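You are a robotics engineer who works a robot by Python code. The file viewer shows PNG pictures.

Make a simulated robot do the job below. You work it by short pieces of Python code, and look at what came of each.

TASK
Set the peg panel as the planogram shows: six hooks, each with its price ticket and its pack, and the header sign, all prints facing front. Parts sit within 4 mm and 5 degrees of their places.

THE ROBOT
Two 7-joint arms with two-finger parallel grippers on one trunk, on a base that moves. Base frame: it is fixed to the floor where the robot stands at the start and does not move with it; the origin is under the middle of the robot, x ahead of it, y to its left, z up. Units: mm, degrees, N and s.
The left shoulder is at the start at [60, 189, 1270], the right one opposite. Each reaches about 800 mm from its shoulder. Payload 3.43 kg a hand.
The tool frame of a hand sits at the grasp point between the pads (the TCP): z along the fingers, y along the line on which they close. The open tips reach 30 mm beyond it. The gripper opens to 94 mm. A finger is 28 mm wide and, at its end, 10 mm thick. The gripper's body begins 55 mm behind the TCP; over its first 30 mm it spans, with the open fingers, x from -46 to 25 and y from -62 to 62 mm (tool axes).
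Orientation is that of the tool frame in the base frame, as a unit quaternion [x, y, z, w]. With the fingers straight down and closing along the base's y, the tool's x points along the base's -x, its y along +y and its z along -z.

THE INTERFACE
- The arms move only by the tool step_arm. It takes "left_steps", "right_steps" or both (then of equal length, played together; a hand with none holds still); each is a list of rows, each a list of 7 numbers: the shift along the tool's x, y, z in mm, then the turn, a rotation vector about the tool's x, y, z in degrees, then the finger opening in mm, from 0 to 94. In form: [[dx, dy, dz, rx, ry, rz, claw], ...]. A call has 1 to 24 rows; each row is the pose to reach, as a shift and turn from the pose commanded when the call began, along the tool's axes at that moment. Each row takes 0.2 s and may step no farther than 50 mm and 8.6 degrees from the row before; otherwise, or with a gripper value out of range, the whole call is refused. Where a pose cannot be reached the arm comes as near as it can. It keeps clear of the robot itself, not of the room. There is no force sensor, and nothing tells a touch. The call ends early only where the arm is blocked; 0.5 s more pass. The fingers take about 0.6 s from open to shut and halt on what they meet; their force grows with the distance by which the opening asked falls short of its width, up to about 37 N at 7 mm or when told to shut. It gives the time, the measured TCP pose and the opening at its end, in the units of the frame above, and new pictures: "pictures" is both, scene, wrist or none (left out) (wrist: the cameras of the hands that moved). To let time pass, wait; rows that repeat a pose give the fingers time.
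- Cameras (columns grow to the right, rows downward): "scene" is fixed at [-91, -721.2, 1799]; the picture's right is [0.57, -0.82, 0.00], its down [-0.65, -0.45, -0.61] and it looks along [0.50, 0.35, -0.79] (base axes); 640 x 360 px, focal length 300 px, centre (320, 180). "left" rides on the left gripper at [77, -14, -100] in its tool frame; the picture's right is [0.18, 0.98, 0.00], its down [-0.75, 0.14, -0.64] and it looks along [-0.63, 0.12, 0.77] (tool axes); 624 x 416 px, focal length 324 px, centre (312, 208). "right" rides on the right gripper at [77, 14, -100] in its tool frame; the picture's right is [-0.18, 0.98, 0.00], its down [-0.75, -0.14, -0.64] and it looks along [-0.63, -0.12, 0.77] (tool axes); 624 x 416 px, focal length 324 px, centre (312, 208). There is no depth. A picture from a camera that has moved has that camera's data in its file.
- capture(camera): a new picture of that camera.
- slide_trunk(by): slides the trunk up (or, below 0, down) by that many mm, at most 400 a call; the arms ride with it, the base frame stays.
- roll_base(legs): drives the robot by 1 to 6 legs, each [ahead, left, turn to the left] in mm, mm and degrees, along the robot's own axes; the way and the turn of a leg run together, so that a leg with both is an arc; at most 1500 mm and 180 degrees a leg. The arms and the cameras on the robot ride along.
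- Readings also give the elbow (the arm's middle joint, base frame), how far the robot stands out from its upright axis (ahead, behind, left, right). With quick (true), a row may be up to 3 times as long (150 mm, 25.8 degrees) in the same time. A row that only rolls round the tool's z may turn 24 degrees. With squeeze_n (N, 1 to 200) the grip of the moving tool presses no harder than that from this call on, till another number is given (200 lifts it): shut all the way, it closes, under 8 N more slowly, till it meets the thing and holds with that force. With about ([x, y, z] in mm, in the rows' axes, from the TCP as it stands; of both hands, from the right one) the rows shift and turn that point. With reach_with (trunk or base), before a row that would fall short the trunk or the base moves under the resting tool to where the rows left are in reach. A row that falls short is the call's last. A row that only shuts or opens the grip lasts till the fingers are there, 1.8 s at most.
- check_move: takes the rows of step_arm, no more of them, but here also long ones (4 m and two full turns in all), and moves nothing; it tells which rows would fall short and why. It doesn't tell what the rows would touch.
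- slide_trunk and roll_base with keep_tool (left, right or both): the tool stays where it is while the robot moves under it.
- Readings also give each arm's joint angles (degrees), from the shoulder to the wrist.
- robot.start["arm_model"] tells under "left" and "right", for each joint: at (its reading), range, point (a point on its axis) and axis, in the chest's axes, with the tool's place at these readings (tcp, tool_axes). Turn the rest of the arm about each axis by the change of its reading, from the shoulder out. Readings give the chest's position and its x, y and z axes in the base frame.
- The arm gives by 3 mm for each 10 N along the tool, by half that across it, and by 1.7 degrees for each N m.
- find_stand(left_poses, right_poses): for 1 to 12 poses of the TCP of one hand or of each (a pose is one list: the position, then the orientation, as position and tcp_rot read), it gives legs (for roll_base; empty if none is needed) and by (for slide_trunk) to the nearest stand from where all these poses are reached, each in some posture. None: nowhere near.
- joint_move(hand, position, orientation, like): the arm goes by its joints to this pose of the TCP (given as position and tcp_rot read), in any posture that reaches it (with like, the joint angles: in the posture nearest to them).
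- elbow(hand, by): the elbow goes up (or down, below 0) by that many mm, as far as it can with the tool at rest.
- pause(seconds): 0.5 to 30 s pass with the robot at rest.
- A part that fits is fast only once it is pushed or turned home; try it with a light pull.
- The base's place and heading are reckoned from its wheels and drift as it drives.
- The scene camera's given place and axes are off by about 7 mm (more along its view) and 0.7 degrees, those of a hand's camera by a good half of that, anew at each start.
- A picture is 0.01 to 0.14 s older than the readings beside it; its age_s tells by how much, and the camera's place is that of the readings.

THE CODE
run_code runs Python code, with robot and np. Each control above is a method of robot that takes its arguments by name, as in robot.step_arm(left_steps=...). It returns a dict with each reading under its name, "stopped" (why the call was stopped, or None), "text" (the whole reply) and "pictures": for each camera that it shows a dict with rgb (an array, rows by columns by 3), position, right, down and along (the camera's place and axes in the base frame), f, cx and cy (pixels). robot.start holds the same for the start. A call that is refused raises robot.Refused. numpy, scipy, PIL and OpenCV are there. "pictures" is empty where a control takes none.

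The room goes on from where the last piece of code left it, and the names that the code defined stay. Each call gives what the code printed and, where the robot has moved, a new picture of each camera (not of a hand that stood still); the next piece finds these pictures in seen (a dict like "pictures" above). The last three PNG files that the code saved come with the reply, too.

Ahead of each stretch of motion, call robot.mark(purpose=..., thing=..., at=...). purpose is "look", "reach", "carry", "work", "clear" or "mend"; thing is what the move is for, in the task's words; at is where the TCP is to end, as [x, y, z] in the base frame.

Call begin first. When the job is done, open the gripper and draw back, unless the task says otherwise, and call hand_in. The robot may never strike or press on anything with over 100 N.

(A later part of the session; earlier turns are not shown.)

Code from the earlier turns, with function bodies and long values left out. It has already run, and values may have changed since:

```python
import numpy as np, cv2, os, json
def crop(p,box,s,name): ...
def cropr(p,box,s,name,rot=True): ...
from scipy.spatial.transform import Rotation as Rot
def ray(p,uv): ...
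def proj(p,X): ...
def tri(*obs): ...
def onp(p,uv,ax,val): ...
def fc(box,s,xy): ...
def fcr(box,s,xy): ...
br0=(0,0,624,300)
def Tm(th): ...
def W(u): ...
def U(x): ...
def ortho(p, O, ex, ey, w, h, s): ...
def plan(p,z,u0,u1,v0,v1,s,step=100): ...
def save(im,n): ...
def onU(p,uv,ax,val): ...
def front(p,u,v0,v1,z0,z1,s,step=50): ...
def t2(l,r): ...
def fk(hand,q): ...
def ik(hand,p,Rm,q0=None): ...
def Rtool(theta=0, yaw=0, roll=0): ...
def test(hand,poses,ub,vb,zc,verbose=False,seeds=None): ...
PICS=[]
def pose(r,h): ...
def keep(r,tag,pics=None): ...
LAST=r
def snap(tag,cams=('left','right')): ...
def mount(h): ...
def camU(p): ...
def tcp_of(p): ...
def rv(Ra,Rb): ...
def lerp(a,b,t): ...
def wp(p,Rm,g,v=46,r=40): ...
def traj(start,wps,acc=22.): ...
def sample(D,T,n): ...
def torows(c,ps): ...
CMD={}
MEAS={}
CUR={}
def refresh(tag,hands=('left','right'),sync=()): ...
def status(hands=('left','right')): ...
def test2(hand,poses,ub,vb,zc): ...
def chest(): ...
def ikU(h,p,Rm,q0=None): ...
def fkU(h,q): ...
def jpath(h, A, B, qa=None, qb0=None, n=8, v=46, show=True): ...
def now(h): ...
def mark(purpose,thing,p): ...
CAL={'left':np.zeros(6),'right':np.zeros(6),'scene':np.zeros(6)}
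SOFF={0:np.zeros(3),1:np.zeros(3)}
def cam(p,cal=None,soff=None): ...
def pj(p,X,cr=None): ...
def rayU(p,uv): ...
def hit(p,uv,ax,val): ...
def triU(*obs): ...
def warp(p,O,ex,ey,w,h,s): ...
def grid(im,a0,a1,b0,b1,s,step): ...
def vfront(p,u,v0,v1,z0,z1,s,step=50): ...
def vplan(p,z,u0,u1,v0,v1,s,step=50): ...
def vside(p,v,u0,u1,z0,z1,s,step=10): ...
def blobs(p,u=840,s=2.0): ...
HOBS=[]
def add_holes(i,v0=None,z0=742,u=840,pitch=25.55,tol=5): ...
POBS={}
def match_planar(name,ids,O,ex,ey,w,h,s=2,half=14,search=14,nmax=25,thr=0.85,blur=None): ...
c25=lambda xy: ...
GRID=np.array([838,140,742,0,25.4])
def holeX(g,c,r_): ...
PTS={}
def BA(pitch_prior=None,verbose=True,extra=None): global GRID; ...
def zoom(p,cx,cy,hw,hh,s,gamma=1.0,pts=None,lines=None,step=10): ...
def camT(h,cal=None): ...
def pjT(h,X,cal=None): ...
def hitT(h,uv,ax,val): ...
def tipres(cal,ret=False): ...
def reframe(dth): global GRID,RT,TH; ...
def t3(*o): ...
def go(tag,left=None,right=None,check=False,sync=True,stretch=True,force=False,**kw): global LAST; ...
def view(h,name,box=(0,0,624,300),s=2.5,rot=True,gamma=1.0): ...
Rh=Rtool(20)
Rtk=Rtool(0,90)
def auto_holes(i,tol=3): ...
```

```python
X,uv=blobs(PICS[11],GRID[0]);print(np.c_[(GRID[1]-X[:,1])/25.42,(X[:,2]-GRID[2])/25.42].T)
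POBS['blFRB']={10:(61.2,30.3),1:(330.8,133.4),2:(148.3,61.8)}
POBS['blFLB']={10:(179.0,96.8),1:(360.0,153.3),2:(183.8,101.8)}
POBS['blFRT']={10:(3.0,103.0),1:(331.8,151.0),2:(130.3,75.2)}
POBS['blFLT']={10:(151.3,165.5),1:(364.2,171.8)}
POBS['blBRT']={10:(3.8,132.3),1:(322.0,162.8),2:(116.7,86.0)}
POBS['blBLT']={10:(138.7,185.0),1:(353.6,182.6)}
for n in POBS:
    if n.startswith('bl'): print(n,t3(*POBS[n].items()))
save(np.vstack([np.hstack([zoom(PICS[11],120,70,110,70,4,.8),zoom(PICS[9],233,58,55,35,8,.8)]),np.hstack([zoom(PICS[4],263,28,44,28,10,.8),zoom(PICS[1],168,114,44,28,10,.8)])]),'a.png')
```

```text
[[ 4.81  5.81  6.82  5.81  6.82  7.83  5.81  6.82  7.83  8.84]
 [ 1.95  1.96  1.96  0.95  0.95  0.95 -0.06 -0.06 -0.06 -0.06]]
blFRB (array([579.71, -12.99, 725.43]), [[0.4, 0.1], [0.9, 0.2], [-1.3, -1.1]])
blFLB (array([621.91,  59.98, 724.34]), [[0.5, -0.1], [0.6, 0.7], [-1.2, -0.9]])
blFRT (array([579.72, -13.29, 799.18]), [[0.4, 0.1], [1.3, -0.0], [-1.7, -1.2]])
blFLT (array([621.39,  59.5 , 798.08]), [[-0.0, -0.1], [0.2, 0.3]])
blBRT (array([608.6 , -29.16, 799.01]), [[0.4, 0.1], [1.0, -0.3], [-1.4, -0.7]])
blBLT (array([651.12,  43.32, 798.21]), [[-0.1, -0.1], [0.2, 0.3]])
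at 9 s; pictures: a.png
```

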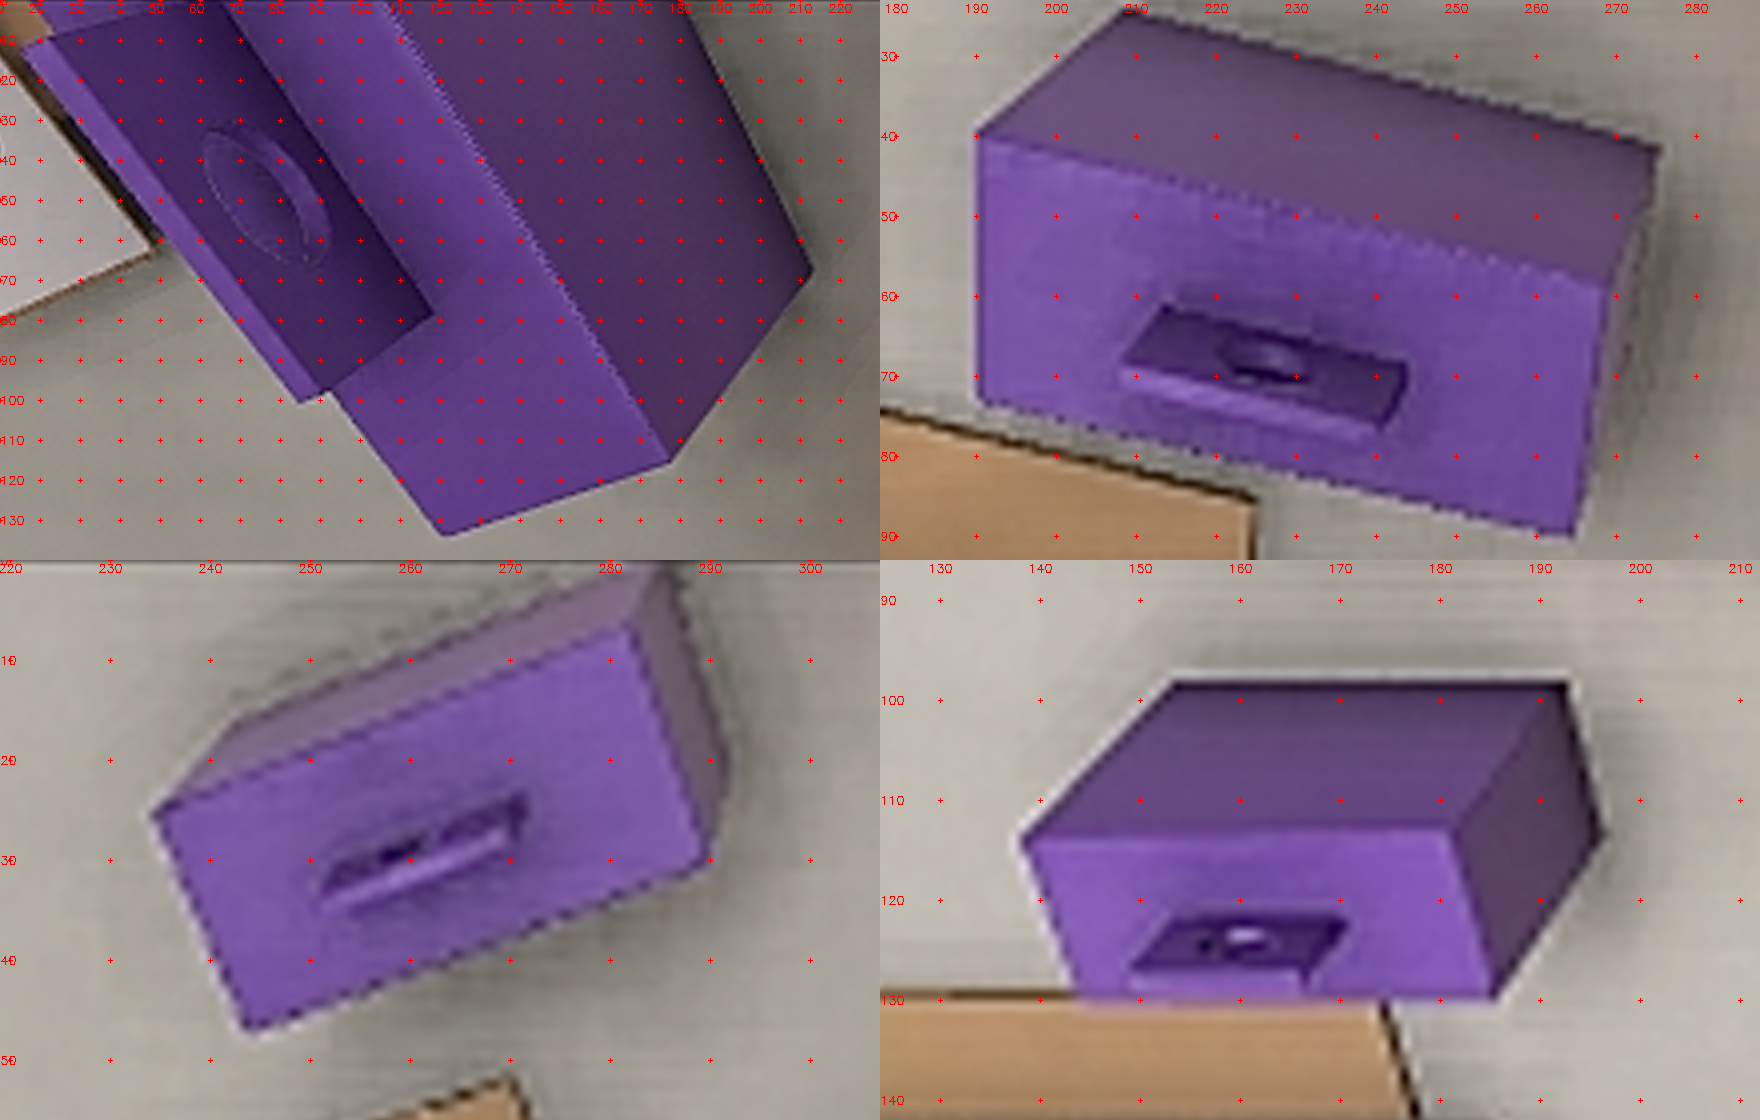

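```python
auto_holes(11,6)
POBS['puNLT']={11:(177.8,115.8),9:(269.0,58.8),4:(281.8,6.3),1:(180.8,112.7)}
POBS['puFLT']={11:(121.0,134.5),9:(265.0,90.4),4:(290.0,30.5),1:(185.6,130.3)}
POBS['puNLB']={11:(213.3,67.5),9:(275.8,41.2),1:(192.8,97.9)}
POBS['puNRT']={9:(189.8,39.4),4:(234.0,25.3),1:(137.9,114.2)}
POBS['puFRT']={9:(190.0,73.0),4:(243.8,47.6),1:(143.4,130.3)}
POBS['putabNL']={11:(118.4,78.8),9:(244.2,68.5),1:(170.9,121.5)}
POBS['plBL']={11:(48.3,62.5),9:fcr(br0,2.5,(969,468)),4:c25((846,586))}
POBS['footFL'][10]=c25((836,214))
POBS['signBR'][10]=c25((750,215))
BA(pitch_prior=25.4,extra=tipres);tipres(CAL,True)
for n in POBS:
    if not n.startswith(('pl','sg')) or n=='plBL': print(n,t3(*POBS[n].items()))
print(camT('left')[0],camT('right')[0])
```

```text
holes 11 10 10
left [ 3.96  4.94  1.08  0.41  0.51 -0.33] +- [0.2  0.56 0.6  0.03 0.05 0.04]
right [-2.72  0.49 -5.96 -0.25 -0.21 -0.21] +- [0.25 0.49 0.54 0.03 0.04 0.04]
scene [ -4.2   -3.9  -13.37  -0.28   0.01  -0.15] +- [2.59 2.62 1.51 0.11 0.12 0.08]
grid [837.06 130.72 747.27   0.01  25.44] [0.38 0.3  0.65 0.06 0.01] soff {0: array([-3.28,  0.72,  0.37]), 1: array([0., 0., 0.])}
{0: 0.14, 1: 0.2, 2: 0.65, 3: 0.18, 4: 0.23, 8: 0.26, 9: 0.54, 10: 0.4, 11: 0.19}
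tip model [47.5  13.47 25.84] [-0.78 -0.64 -0.49  0.07  0.09 -1.13  0.31 -0.12  1.5  -0.05  1.68  0.25  0.41 -0.08  0.28 -2.09  0.28 -0.53 -4.16]
footFL (array([781.84, 174.65, 726.51]), [[-0.4, -0.4], [-1.1, -0.4], [0.3, 0.4], [-0.0, -0.4], [-0.1, -0.6], [0.3, 1.6], [0.1, -1.5]])
signBR (array([758.63, 215.7 , 732.64]), [[-0.9, -0.2], [0.3, 0.5], [-0.0, 0.0], [0.7, -0.0], [-0.1, 0.5], [-0.0, -1.1]])
postTF (array([570.69, 107.07, 809.49]), [[-0.8, 0.0], [1.5, -0.1], [-0.4, -0.2]])
blFRB (array([577.88, -13.71, 723.3 ]), [[0.3, 0.0], [0.7, 0.2], [-1.0, -0.8]])
blFLB (array([619.9 ,  59.55, 722.64]), [[0.3, -0.1], [0.6, 0.8], [-1.0, -0.7]])
blFRT (array([577.88, -14.  , 797.28]), [[0.3, 0.0], [1.1, 0.1], [-1.4, -0.8]])
blFLT (array([619.31,  59.21, 796.54]), [[-0.1, -0.1], [0.2, 0.3]])
blBRT (array([606.76, -29.91, 797.14]), [[0.3, 0.0], [0.9, -0.2], [-1.1, -0.4]])
blBLT (array([649.03,  42.97, 796.67]), [[-0.1, -0.1], [0.2, 0.3]])
puNLT (array([ 535.3 , -302.55,  796.64]), [[-0.5, -0.2], [1.0, -0.5], [-0.4, -0.5], [0.2, 0.5]])
puFLT (array([ 569.05, -297.91,  795.53]), [[-0.6, -0.1], [0.8, -0.2], [-0.2, -0.7], [0.5, -0.2]])
puNLB (array([ 535.83, -302.62,  721.73]), [[-0.4, 0.0], [0.5, -0.5], [-0.0, -0.1]])
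puNRT (array([ 546.55, -381.77,  796.46]), [[0.3, 0.3], [-0.5, 0.1], [-0.2, -0.4]])
puFRT (array([ 579.49, -377.68,  796.34]), [[0.2, 0.1], [-0.8, -0.0], [0.4, 0.1]])
putabNL (array([ 553.64, -323.95,  797.01]), [[-0.4, -0.2], [1.2, -0.3], [-0.4, -0.2]])
plBL (array([ 638.47, -325.98,  725.91]), [[-0.8, -0.3], [1.9, -1.1], [0.3, 0.0]])
[  73.32   -9.69 -102.34] [  80.89   12.36 -104.89]
at 9 s; pictures: none, as the robot has not moved
```

```python
DP={}
def cam(p,cal=None,soff=None,dp=None):
    cal=CAL if cal is None else cal; soff=SOFF if soff is None else soff
    if '_c' not in p: p['_c']=camU(p)
    c,Rc=p['_c'];d=cal[p['cam']]
    c=c+Rc@d[:3];Rc=Rc@Rot.from_rotvec(np.radians(d[3:])).as_matrix()
    if p['cam']!='scene':
        s=soff.get(p['stand'],np.zeros(3))
        if s.any():
            Rz=Tm(np.radians(s[2]));c0=np.array([600,0,0.]);c=Rz@(c-c0)+c0+[s[0],s[1],0];Rc=Rz@Rc
        e=DP.get(p['id']) if dp is None else dp
        if e is not None: c=c+e[:3];Rc=Rot.from_rotvec(np.radians(e[3:])).as_matrix()@Rc
    return c,Rc
def BA(sp=0.7,sr=0.1,iters=8,verbose=True,fixcal=False):
    global GRID
    names=list(POBS)
    for n in names:
        if n not in PTS: PTS[n]=triU(*[(PICS[i],np.array(uv)) for i,uv in POBS[n].items()])[0]
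    H=np.array(HOBS);ids=sorted({int(i) for i in H[:,0]}|{i for n in names for i in POBS[n]})
    stands=sorted({PICS[i]['stand'] for i in ids}-{1})
    per={i:(np.array([j for j,n in enumerate(names) if i in POBS[n]],int),np.array([POBS[n][i] for n in names if i in POBS[n]],float).reshape(-1,2),H[H[:,0]==i]) for i in ids}
    x=np.concatenate([CAL['left'],CAL['right'],CAL['scene'],GRID]+[SOFF.get(s,np.zeros(3)) for s in stands]+[DP.get(i,np.zeros(6)) for i in ids]+[PTS[n] for n in names])
    n1=23+3*len(stands);n0=n1+6*len(ids);off={'left':0,'right':6,'scene':12}
    calof=lambda x:{k:x[o:o+6] for k,o in off.items()}
    def rp(x,k,i,dX=0):
        p=PICS[i];so={s:x[23+3*a:26+3*a] for a,s in enumerate(stands)}
        cr=cam(p,calof(x),so,x[n1+6*k:n1+6*k+6]);js,uv,h=per[i];X=x[n0:].reshape(-1,3)[js]+dX
        return np.r_[((pj(p,X,cr)-uv)/0.4).ravel(),((pj(p,holeX(x[18:23],h[:,1],h[:,2]),cr)-h[:,3:])/0.25).ravel()]
    sig=np.r_[[3]*3,[.4]*3,[3]*3,[.4]*3,[7]*3,[.7]*3,[1e3]*4,.03,np.tile([15,15,1.5],len(stands)),np.tile([sp]*3+[sr]*3,len(ids)),[1e4]*(3*len(names))];mu=np.zeros(len(x));mu[22]=25.4
    if fixcal: sig[:18]=1e-3;mu[:18]=x[:18]
    for it in range(iters):
        A=np.diag(1/sig**2);b=-(x-mu)/sig**2;rms={}
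        for k,i in enumerate(ids):
            p=PICS[i];r0=rp(x,k,i);js=per[i][0]
            cols=list(range(off[p['cam']],off[p['cam']]+6))+list(range(18,23))+list(range(n1+6*k,n1+6*k+6))
            if p['stand'] in stands: a=stands.index(p['stand']);cols+=list(range(23+3*a,26+3*a))
            J=np.zeros((len(r0),len(cols)+3*len(js)))
            for a,c in enumerate(cols):
                y=x.copy();y[c]+=1e-4;J[:,a]=(rp(y,k,i)-r0)/1e-4
            for a in range(3):
                d=(rp(x,k,i,np.eye(3)[a]*1e-4)-r0)/1e-4;m=np.arange(len(js))
                J[2*m,len(cols)+3*m+a]=d[2*m];J[2*m+1,len(cols)+3*m+a]=d[2*m+1]
            cols=cols+[n0+3*j+a for j in js for a in range(3)]
            w=1/np.sqrt(1+(r0/1.5)**2);A[np.ix_(cols,cols)]+=J.T@(J*w[:,None]);b[cols]-=J.T@(w*r0);rms[i]=round(float(np.sqrt(np.mean(r0**2))),1)
        r0=tipres(calof(x));J=np.array([(tipres(calof(x+np.eye(len(x))[c]*1e-3))-r0)/1e-3 for c in range(12)]).T
        w=1/np.sqrt(1+(r0/1.5)**2);A[:12,:12]+=J.T@(J*w[:,None]);b[:12]-=J.T@(w*r0)
        x=x+np.linalg.solve(A,b)
    CAL.update({k:v.copy() for k,v in calof(x).items()});GRID=x[18:23].copy()
    for a,s in enumerate(stands): SOFF[s]=x[23+3*a:26+3*a].copy()
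    for k,i in enumerate(ids): DP[i]=x[n1+6*k:n1+6*k+6].copy()
    for n,X in zip(names,x[n0:].reshape(-1,3)): PTS[n]=X
    sd=np.sqrt(np.diag(np.linalg.inv(A)))
    if verbose:
        for k,o in off.items(): print(k,CAL[k],'+-',sd[o:o+6])
        print('grid',GRID,sd[18:23],'soff',SOFF);print(rms)
BA();tipres(CAL,True)
for i in DP:
    p=PICS[i]
    if p['cam']!='scene':
        a=tcp_of(p);print(i,p['cam'],DP[i],'reading-cam',p['tcp'][0]-a[0],np.degrees(Rot.from_matrix(p['tcp'][1]@a[1].T).as_rotvec()))
for n in POBS:
    if not n.startswith(('pl','sg')) or n=='plBL': print(n,t3(*POBS[n].items()))
```

```text
left [ 3.93  2.46  2.81  0.49  0.51 -0.46] +- [0.26 0.48 1.11 0.07 0.09 0.08]
right [-2.43 -1.94 -3.86 -0.2  -0.13 -0.32] +- [0.28 0.49 1.06 0.07 0.08 0.09]
scene [ -5.92  -4.2  -10.29  -0.37   0.04  -0.16] +- [2.05 1.96 1.74 0.08 0.1  0.09]
grid [835.28 130.73 744.89   0.14  25.4 ] [0.88 0.57 1.08 0.1  0.02] soff {0: array([-2.94, -0.09,  0.23]), 1: array([0., 0., 0.])}
{0: 0.5, 1: 0.3, 2: 0.3, 3: 0.3, 4: 0.2, 8: 0.4, 9: 0.5, 10: 0.2, 11: 0.2}
tip model [47.91 13.6  29.86] [-0.24 -0.1  -0.13  0.56  0.34 -0.19  0.45  0.76  0.24 -0.09  0.49  0.41 -0.36  0.26 -0.52 -1.61  0.57 -0.4  -0.14]
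1 right [ 0.06  0.36  0.15  0.01 -0.03  0.01] reading-cam [-0.32 -0.39  0.94] [-0.   -0.03  0.11]
2 left [-0.07 -0.36 -0.02 -0.07  0.04 -0.01] reading-cam [-1.7  -0.77 -0.52] [-0.1   0.18 -0.09]
3 left [ 0.89  0.2  -0.79  0.06  0.03  0.06] reading-cam [ 1.08  1.   -0.66] [ 0.09 -0.02  0.05]
4 right [-0.24 -0.41  0.66 -0.    0.   -0.07] reading-cam [-0.16  0.02  2.52] [-0.21 -0.05  0.02]
8 left [-0.18  0.01 -0.32  0.05 -0.05 -0.06] reading-cam [0.48 0.26 0.25] [ 0.09  0.06 -0.13]
9 right [-0.15  0.46  0.29  0.07 -0.01  0.02] reading-cam [-0.03  0.66  2.57] [ 0.08  0.11 -0.01]
10 left [-0.42 -0.41 -0.46 -0.08  0.04  0.01] reading-cam [ 0.27 -0.15 -1.76] [ 0.01 -0.03 -0.04]
11 right [ 0.17  0.13  0.39  0.   -0.05  0.02] reading-cam [2.1  0.79 2.84] [-0.05 -0.01  0.22]
footFL (array([779.73, 173.69, 724.43]), [[-0.4, -0.3], [-0.1, -0.1], [-0.0, 0.2], [-0.2, -0.5], [-0.4, -0.5], [0.3, 1.1], [0.0, -0.6]])
signBR (array([756.5 , 214.53, 730.58]), [[0.0, 0.0], [-0.0, 0.3], [-0.3, -0.0], [0.3, 0.0], [-0.0, -0.1], [-0.0, -0.1]])
postTF (array([567.79, 105.09, 809.94]), [[-0.5, -0.1], [0.9, -0.4], [-0.3, 0.1]])
blFRB (array([577.4 , -14.91, 720.32]), [[-0.0, -0.0], [-0.1, 0.2], [0.1, -0.1]])
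blFLB (array([618.64,  58.55, 720.15]), [[-0.0, -0.1], [0.0, 0.6], [0.1, -0.3]])
blFRT (array([577.84, -15.21, 793.93]), [[0.0, -0.0], [0.2, 0.1], [-0.2, -0.1]])
blFLT (array([617.62,  59.03, 794.05]), [[-0.0, -0.0], [0.0, 0.0]])
blBRT (array([606.77, -31.16, 793.79]), [[-0.1, -0.1], [-0.1, -0.2], [0.1, 0.4]])
blBLT (array([647.4 ,  42.85, 794.06]), [[-0.0, -0.0], [0.0, 0.0]])
puNLT (array([ 535.19, -302.42,  793.21]), [[0.1, -0.0], [-0.0, -0.2], [-0.0, 0.1], [0.1, 0.6]])
puFLT (array([ 568.83, -297.79,  792.5 ]), [[-0.0, 0.1], [-0.3, 0.0], [0.0, -0.1], [0.3, -0.1]])
puNLB (array([ 536.24, -302.27,  716.66]), [[0.0, 0.1], [-0.3, -0.1], [0.2, -0.0]])
puNRT (array([ 545.41, -380.6 ,  794.91]), [[0.0, 0.1], [0.1, 0.0], [-0.2, -0.3]])
puFRT (array([ 578.21, -376.45,  794.84]), [[-0.1, 0.0], [-0.3, -0.2], [0.4, 0.2]])
putabNL (array([ 554.07, -323.81,  793.12]), [[0.1, -0.1], [0.2, 0.2], [-0.3, 0.0]])
plBL (array([ 637.72, -325.91,  723.97]), [[-0.4, -0.0], [0.8, -1.0], [0.4, 0.4]])
at 9 s; pictures: none, as the robot has not moved
```

```python
save(np.vstack([zoom(PICS[8],530,25,95,25,8,.8),zoom(PICS[10],530,190,95,45,8,.8)]),'a.png')
save(np.vstack([zoom(PICS[2],310,135,95,70,8,.8)]),'b.png')
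save(zoom(PICS[9],585,190,40,50,12,.8),'c.png')
```

```text
at 9 s; pictures: a.png, b.png, c.png
```

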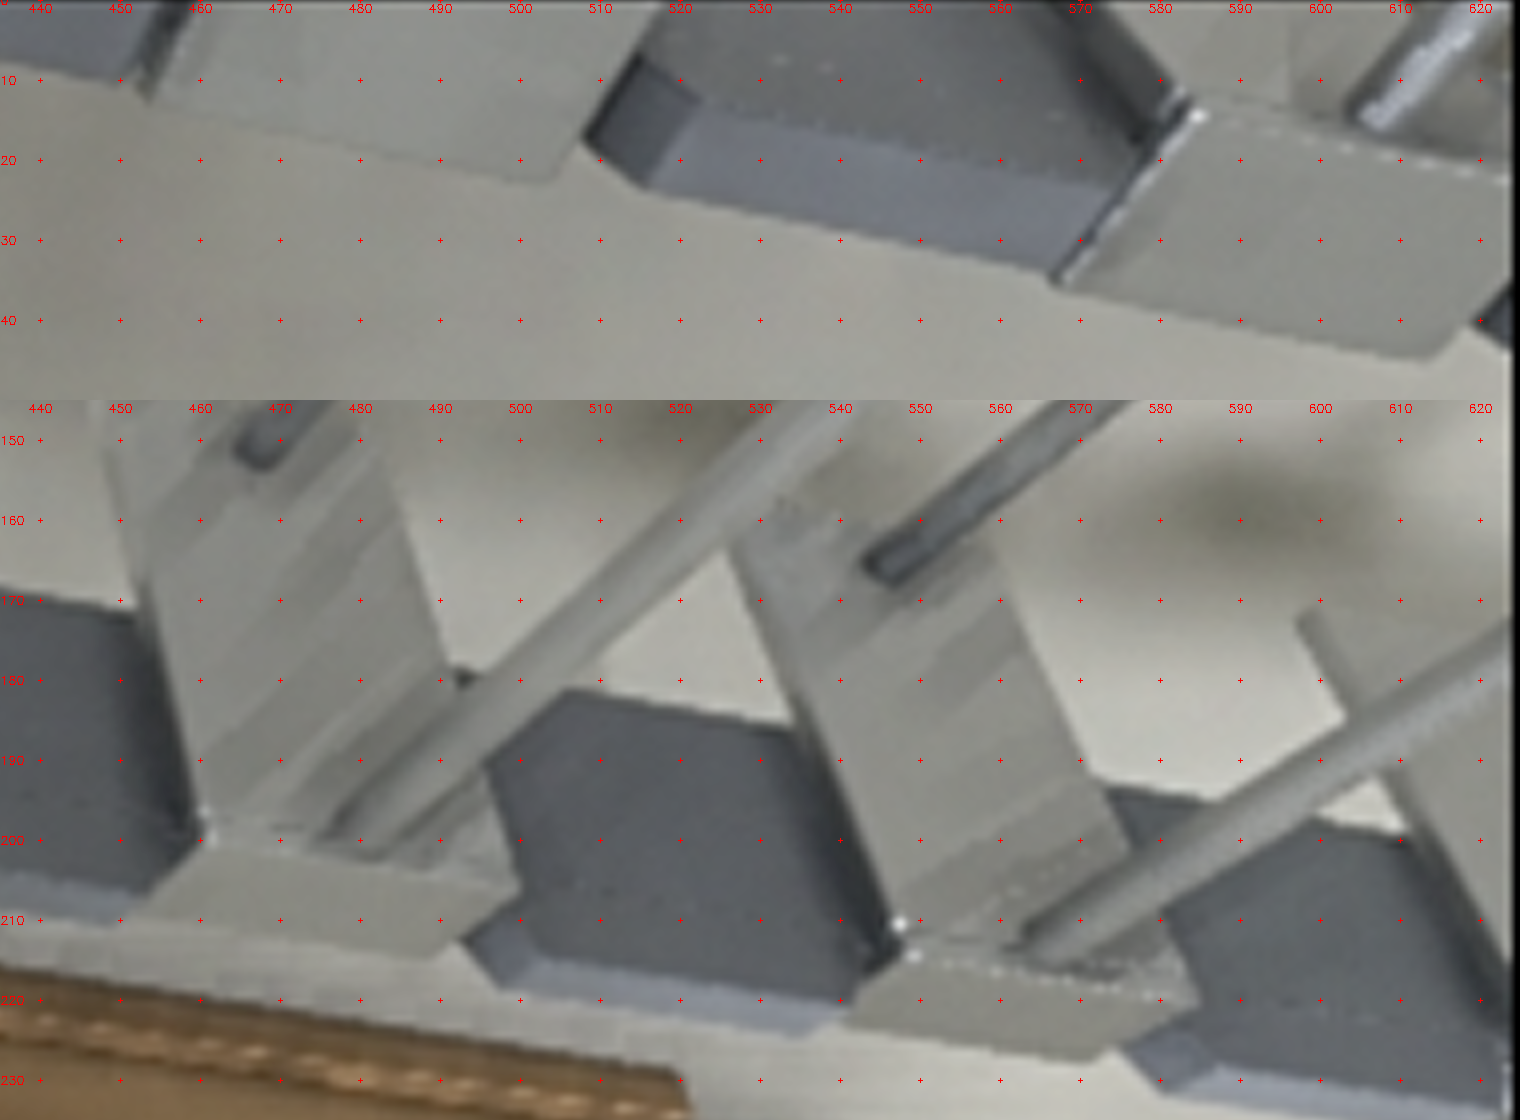

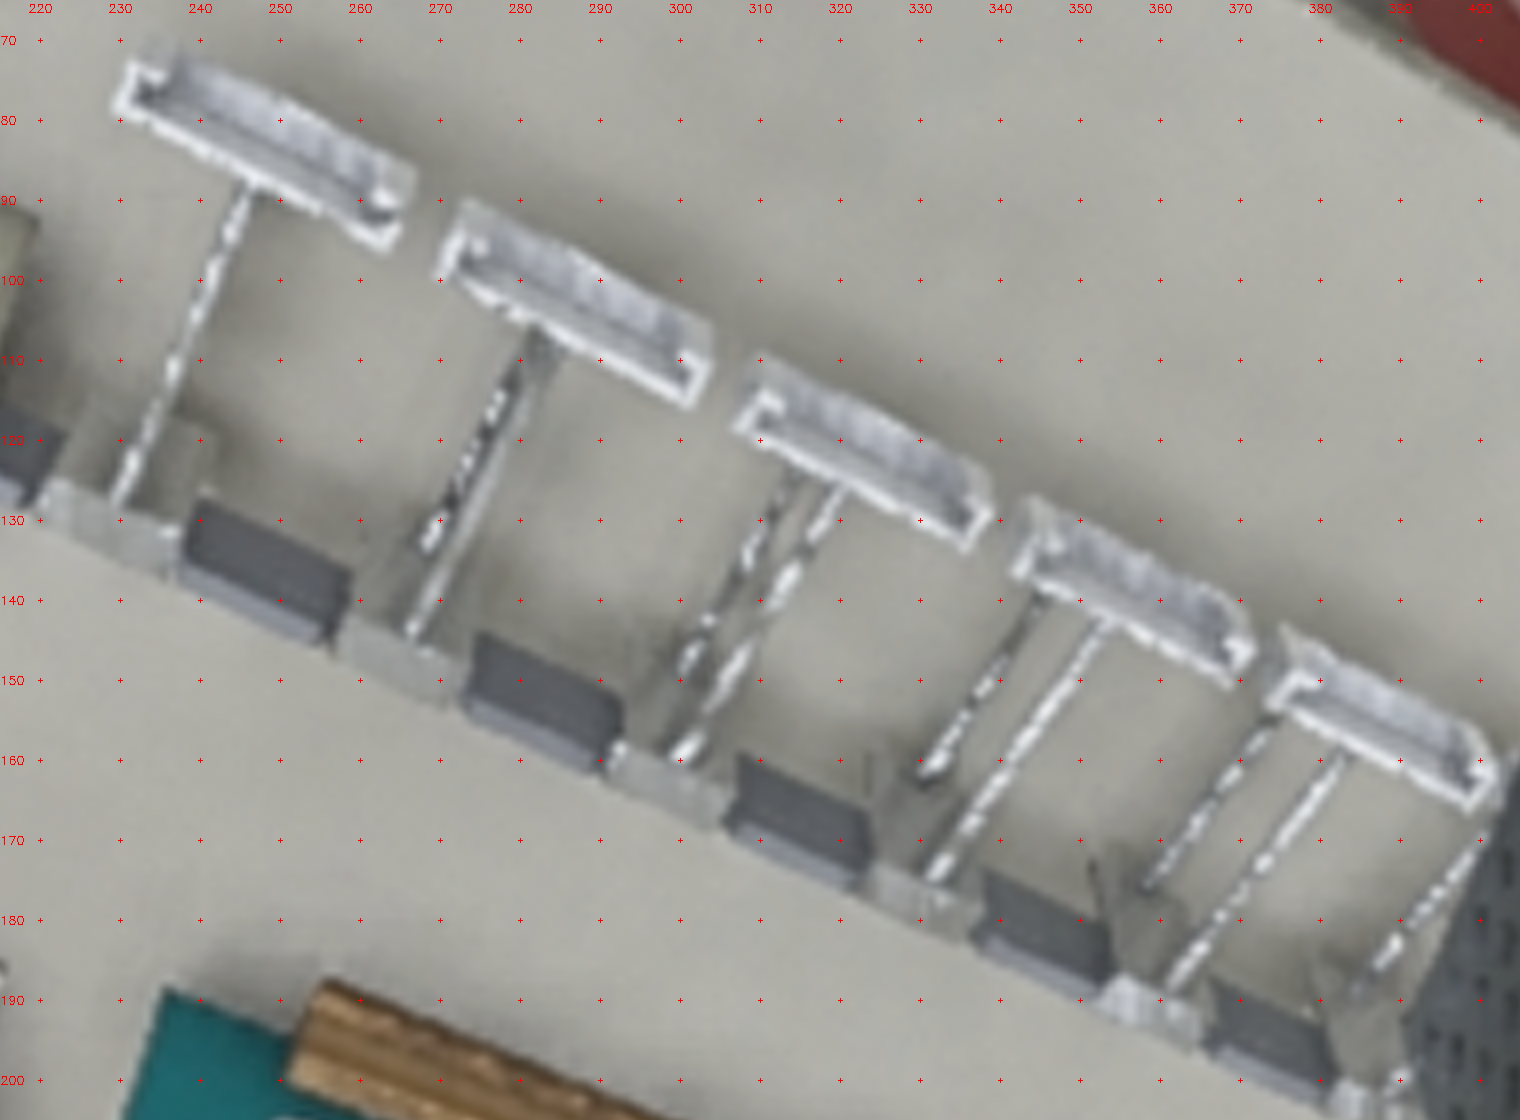

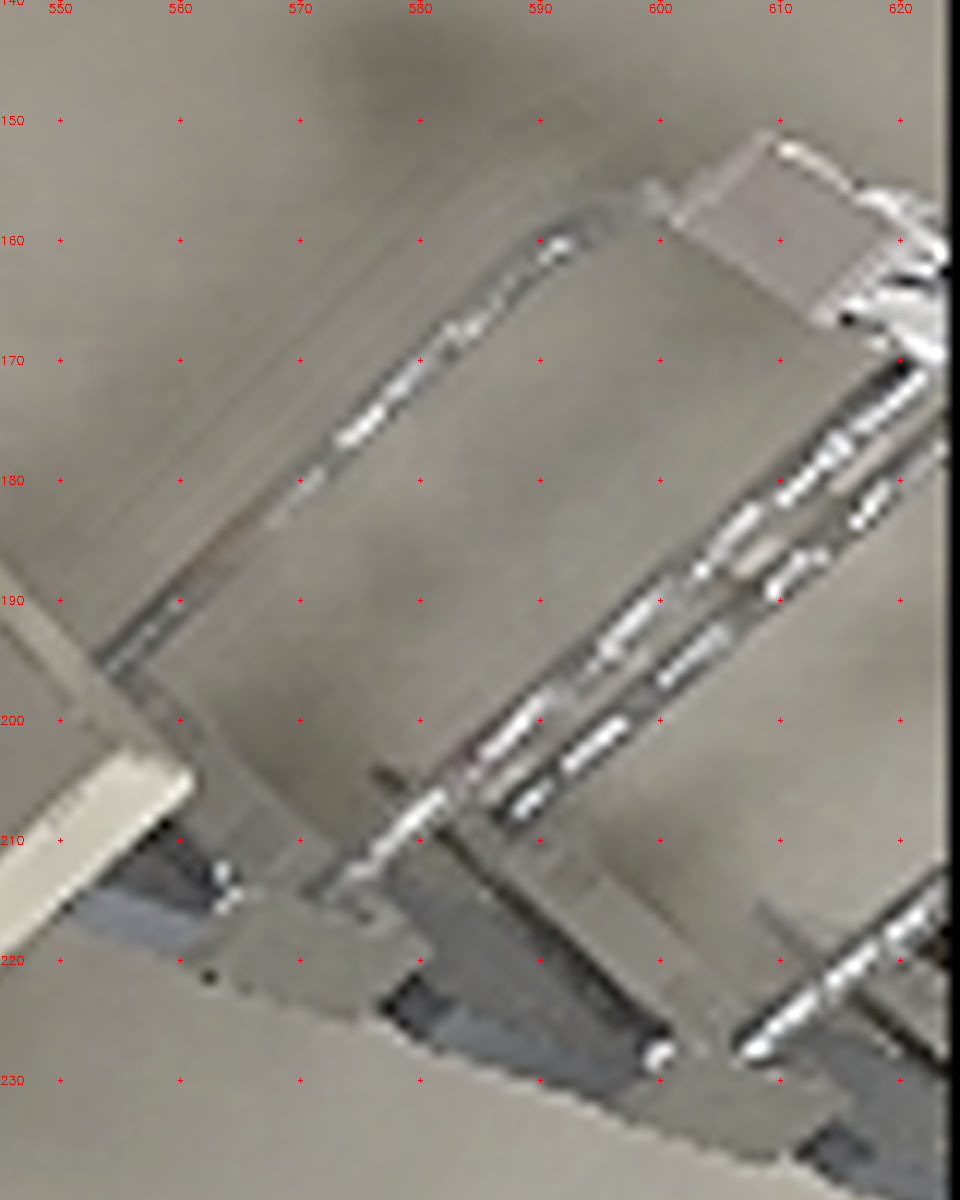

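```python
print('h4 saddle back R',t3((8,(566.7,35.7)),(10,(449.5,210.3)),(2,(290.3,162.3))))
print('h4 saddle back L',t3((8,(613.8,45.2)),(10,(488.5,215.0)),(2,(304.5,169.2))))
print('h4 saddle front R',t3((8,(583.5,13.0)),(10,(460.0,199.5))))
print('h4 up root',t3((8,(606.5,14.5)),(10,(479.5,200)),(2,(299.6,160.3))))
print('h5 low root',t3((10,(383.5,135.5)),(9,(587.2,208.5)),(2,(268.3,133.8))))
print('h4 low root',t3((10,(467,151.3)),(2,(300,149.5))))
print('h3 low root',t3((10,(546,165.8)),(2,(330.6,162))))
print('tooth 5/4 top back R',t3((8,(515.5,23.6)),(10,(404.5,202.5))))
print('h6 holder back R top',t3((10,(238.5,55.0)),(9,(613.5,167.2)),(2,(228.9,78.8))))
print('h6 holder front R top',t3((10,(238.2,27.0)),(9,(620.5,159.5)),(2,(231.0,72.3))))
print('h6 holder front R bot',t3((10,(246,2)),(9,(608.5,151.0))))
print('h6 holder back L top',t3((10,(372,82)),(2,(263.5,96.8))))
print('h6 holder front L top',t3((10,(382,58)),(2,(266,90.5))))
p=PICS[10]
print('saddle6',[hit(p,uv,2,807) for uv in [(262.3,178.5),(306.5,185.3),(263,168.0),(308.5,175.0)]])
print('plate bottom',[hit(p,uv,0,582.5) for uv in [(273,109.5),(313,117)]])
print('bar bottom',[hit(p,uv,0,585.5) for uv in [(312,147),(405,163.5),(506,181)]], 'tooth front top',hit(p,(502.5,214.5),0,585.5),hit(p,(500,208),0,585.5))
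print('low wire',[hit(PICS[9],uv,1,155.5) for uv in [(553.5,195.5),(575,175.5),(592,160),(596,157.5),(600,156)]])
print('up wire',[hit(PICS[9],uv,1,155.5) for uv in [(571,214.5),(622,171)]],[hit(p,uv,2,803) for uv in [(305,67),(288,166)]])
for z in (766,768): print('ticket',z,[hit(PICS[11],uv,2,z) for uv in [(310.0,73.4),(316.6,72.8),(324.0,154.2),(329.8,153.8),(326.8,167.2),(305.2,53.8)]])
save(np.vstack([vplan(PICS[i],766,450,490,-380,80,3.4,20) for i in (1,9,11)]),'a.png')
```

```text
h4 saddle back R (array([592.25, 273.67, 809.02]), [[-0.3, -0.1], [0.8, 0.0], [-1.1, 0.3]])
h4 saddle back L (array([593.06, 304.96, 807.1 ]), [[-0.1, -0.0], [0.3, -0.0], [-0.5, 0.1]])
h4 saddle front R (array([581.01, 274.69, 806.58]), [[-0.0, -0.0], [0.0, 0.0]])
h4 up root (array([580.38, 289.  , 804.48]), [[0.4, 0.4], [-0.5, -0.4], [0.0, -0.4]])
h5 low root (array([582.03, 222.21, 758.79]), [[-0.1, 0.1], [-0.1, 0.1], [0.4, -0.4]])
h4 low root (array([583.65, 291.31, 757.33]), [[-0.2, 0.1], [0.6, -0.3]])
h3 low root (array([579.92, 356.66, 760.53]), [[0.2, -0.2], [-0.5, 0.4]])
tooth 5/4 top back R (array([590.55, 240.01, 810.57]), [[-2.0, -1.0], [2.6, 1.4]])
h6 holder back R top (array([501.08, 124.95, 812.27]), [[0.0, -0.2], [0.0, 0.5], [-0.2, 0.3]])
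h6 holder front R top (array([490.36, 124.57, 810.56]), [[-0.0, -0.1], [-0.0, 0.2], [0.1, -0.0]])
h6 holder front R bot (array([491.04, 124.31, 790.93]), [[-0.0, -0.2], [-0.1, 0.8]])
h6 holder back L top (array([501.56, 182.58, 811.18]), [[0.1, -0.0], [-0.4, 0.1]])
h6 holder front L top (array([489.93, 182.61, 810.95]), [[-0.0, 0.0], [0.1, -0.0]])
saddle6 [array([593.17, 139.24, 807.  ]), array([592.81, 169.14, 807.  ]), array([581.59, 139.02, 807.  ]), array([581.05, 168.39, 807.  ])]
plate bottom [array([582.5 , 138.72, 752.87]), array([582.5 , 168.27, 752.8 ])]
bar bottom [array([585.5 , 169.76, 778.98]), array([585.5 , 239.04, 779.02]), array([585.5 , 320.81, 778.66])] tooth front top [585.5  309.5  810.12] [585.5  308.92 804.83]
low wire [array([581.87, 155.5 , 756.3 ]), array([542.84, 155.5 , 755.99]), array([514.79, 155.5 , 756.15]), array([509.54, 155.5 , 757.58]), array([505.31, 155.5 , 760.2 ])]
up wire [array([581.89, 155.5 , 800.17]), array([503.66, 155.5 , 799.49])] [array([506.97, 153.07, 803.  ]), array([580.45, 154.53, 803.  ])]
ticket 766 [array([ 469.72, -302.36,  766.  ]), array([ 466.22, -302.04,  766.  ]), array([ 470.02, -252.54,  766.  ]), array([ 466.4 , -252.18,  766.  ]), array([ 469.73, -242.69,  766.  ]), array([ 470.36, -312.32,  766.  ])]
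ticket 768 [array([ 469.58, -302.97,  768.  ]), array([ 466.13, -302.66,  768.  ]), array([ 469.88, -253.72,  768.  ]), array([ 466.3 , -253.37,  768.  ]), array([ 469.59, -243.99,  768.  ]), array([ 470.22, -312.82,  768.  ])]
at 9 s; pictures: a.png
```

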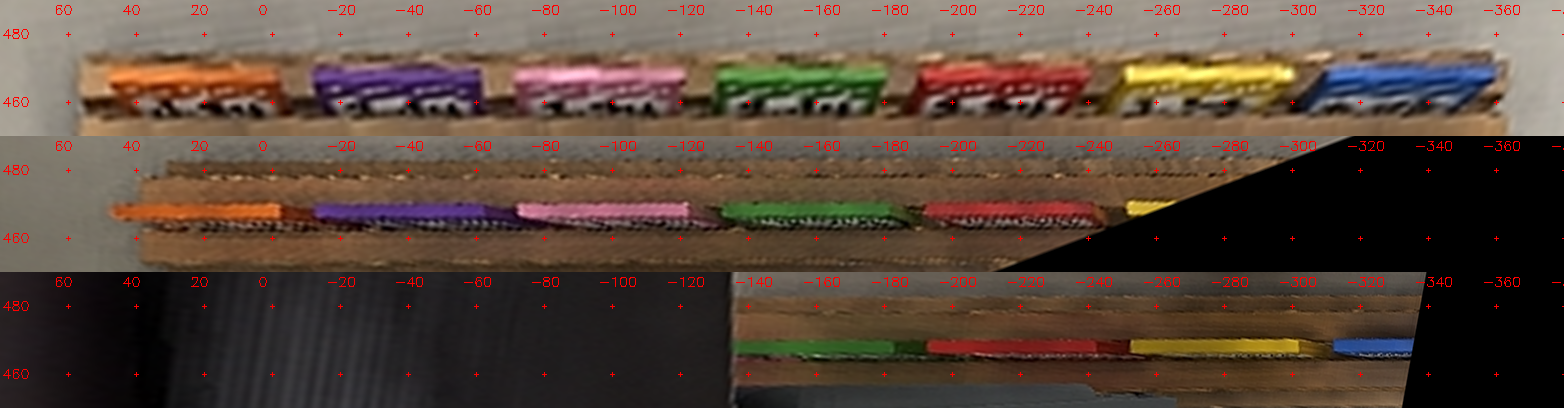

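```python
def tcp_cal(p):
    c,Rc=cam(p);t,Rm=camT(p['cam']);Rt=Rc@Rm.T
    return c-Rt@t,Rt
def upd():
    for h in CUR: MEAS[h]=tcp_cal(CUR[h])
def refresh(tag,hands=('left','right'),sync=()):
    o=snap(tag,hands)
    for h in hands:
        old=CUR.get(h)
        if old is not None and np.allclose(old['position'],o[h]['position'],atol=.02) and old['id'] in DP: DP[o[h]['id']]=DP[old['id']].copy()
        CUR[h]=o[h]
    upd();return o
upd();print(MEAS)
HK_V=[153.7+68*i for i in range(6)]
mark('reach','hook and yellow price ticket',[538.2,153.7,778.7])
go('down1',left=[wp([524,153.7,835],Rh,26,v=30,r=15),wp([538.2,153.7,778.7],Rh,24,v=22)],right=[wp([468,-277.2,815],Rtk,22,v=30,r=10),wp([468,-277.2,781.5],Rtk,20,v=20)])
view('left','a.png',gamma=.8);view('right','b.png',gamma=.8)
```

```text
{'left': (array([517.27, 157.11, 864.6 ]), array([[-0.94, -0.  ,  0.34],
       [-0.  ,  1.  ,  0.  ],
       [-0.34,  0.  , -0.94]])), 'right': (array([ 470.22, -275.69,  841.56]), array([[ 0., -1.,  0.],
       [-1., -0.,  0.],
       [-0., -0., -1.]]))}
5 rows, t 11.2
down1 {'left': 12, 'right': 13}
  left meas [538.15 153.84 778.87] -cmd [-0.05  0.14  0.17] rot [ 0.21 -0.24  0.19] grip 23.8 q [14.5, 70.2, 45.2, 96.3, -6.5, -51.5, -9.4]
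  right meas [ 468.91 -276.73  781.46] -cmd [ 0.91  0.47 -0.04] rot [0.12 0.13 0.01] grip 20.1 q [3.9, 62.4, 53.0, 94.7, 0.4, -30.3, -94.6]
at 11 s; pictures: scene, right, left, a.png, b.png
```

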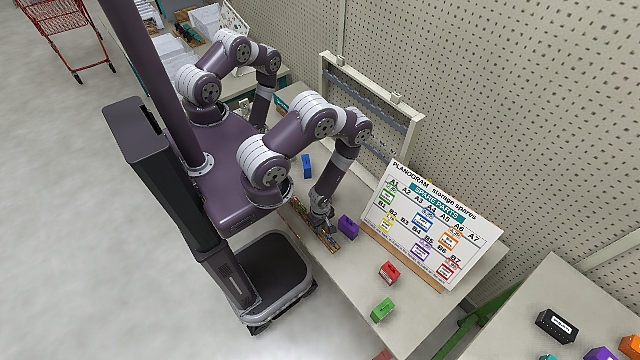

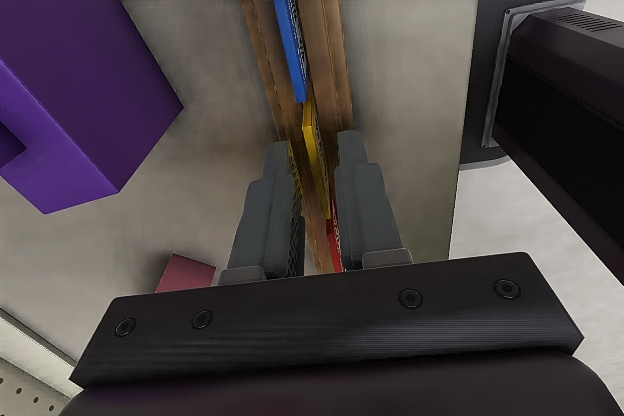

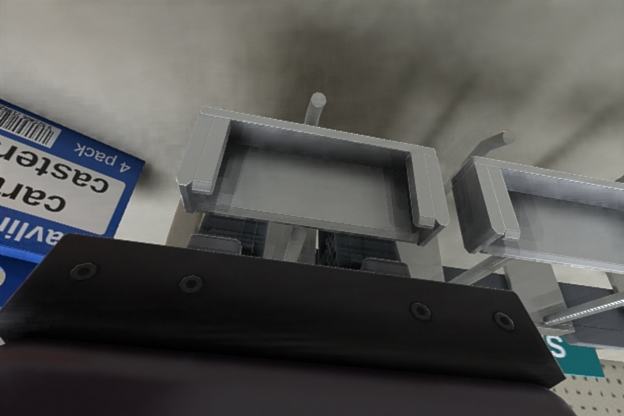

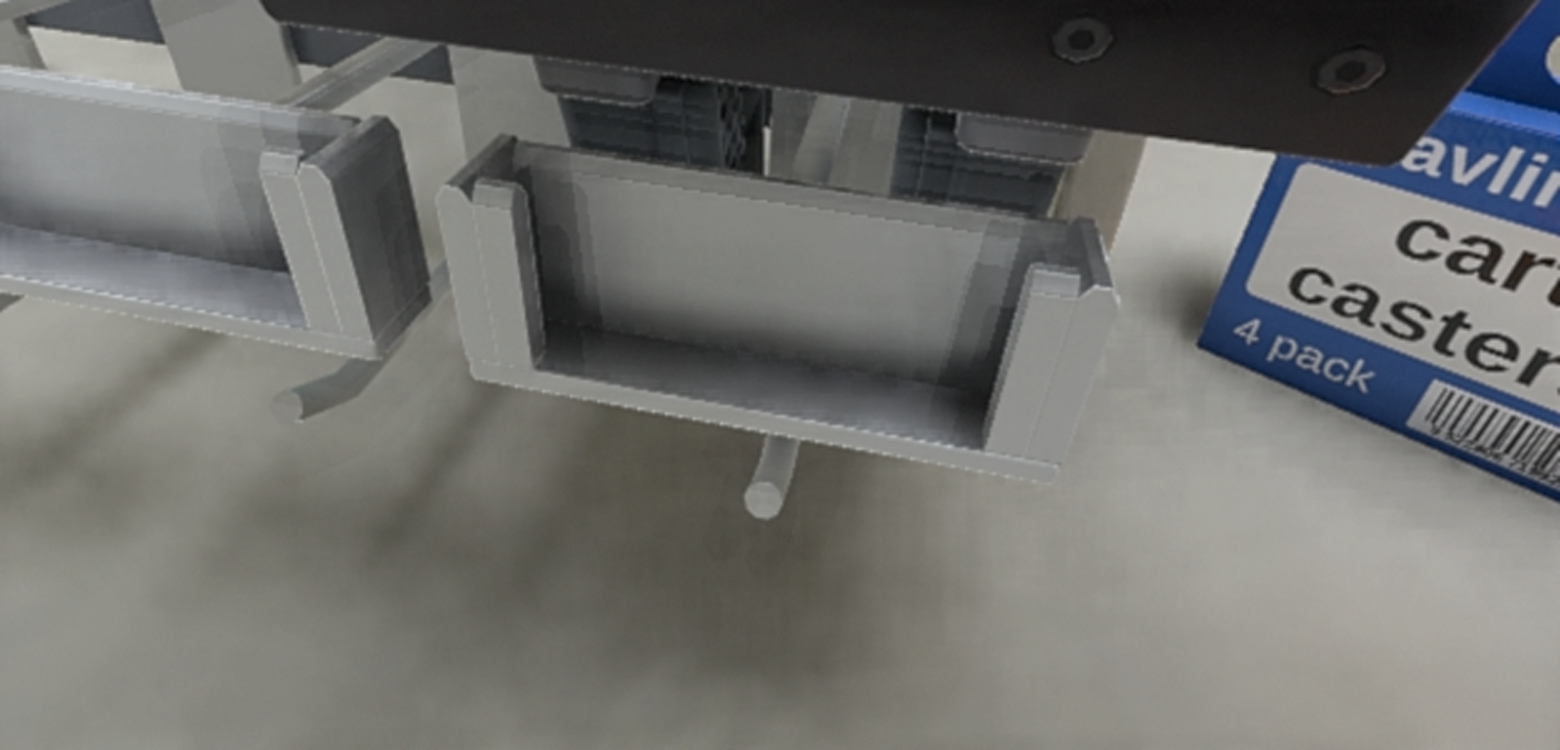

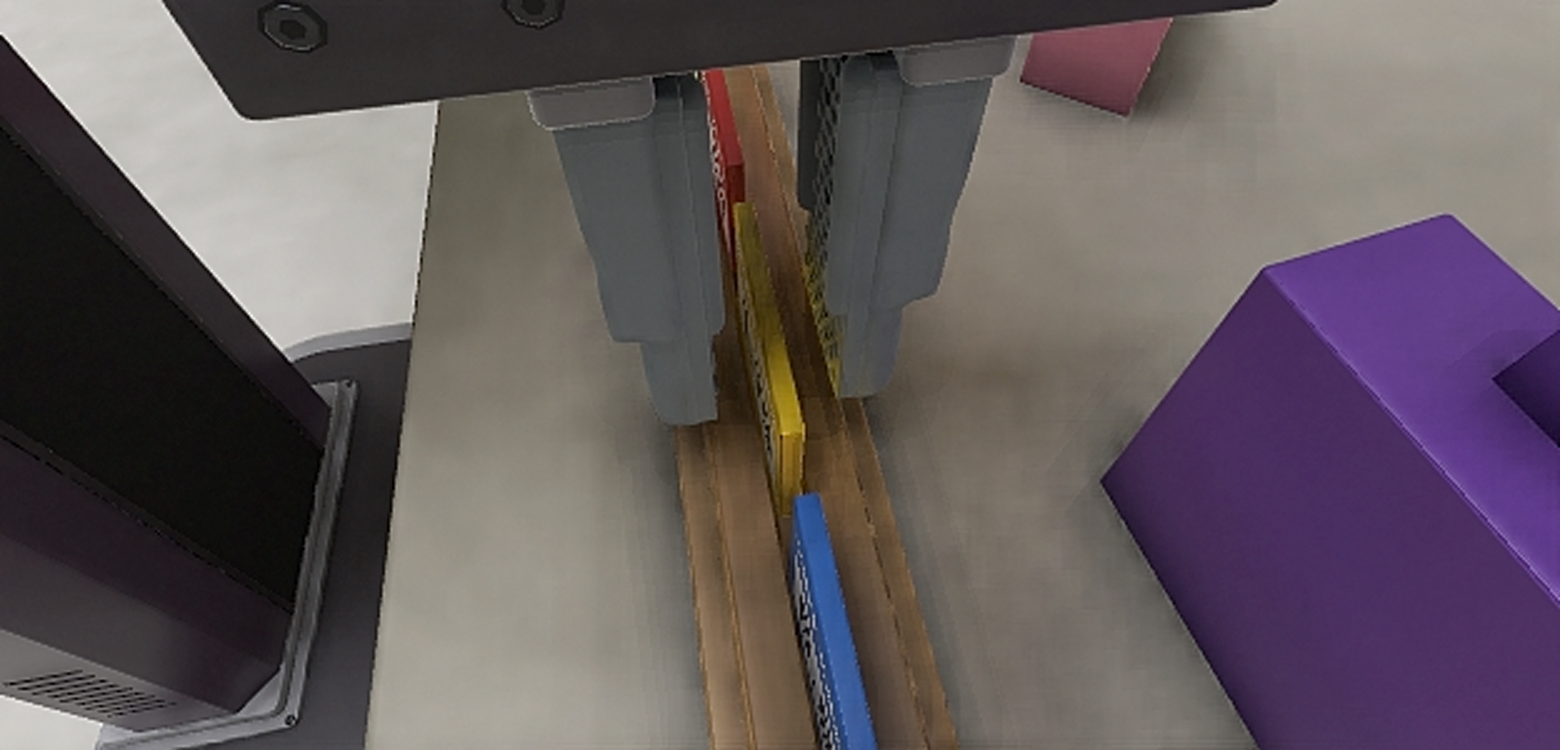

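```python
save(zoom(PICS[12],345,170,180,90,5,.8),'a.png')
save(zoom(PICS[13],315,165,55,75,8,.7),'b.png')
```

```text
at 11 s; pictures: a.png, b.png
```

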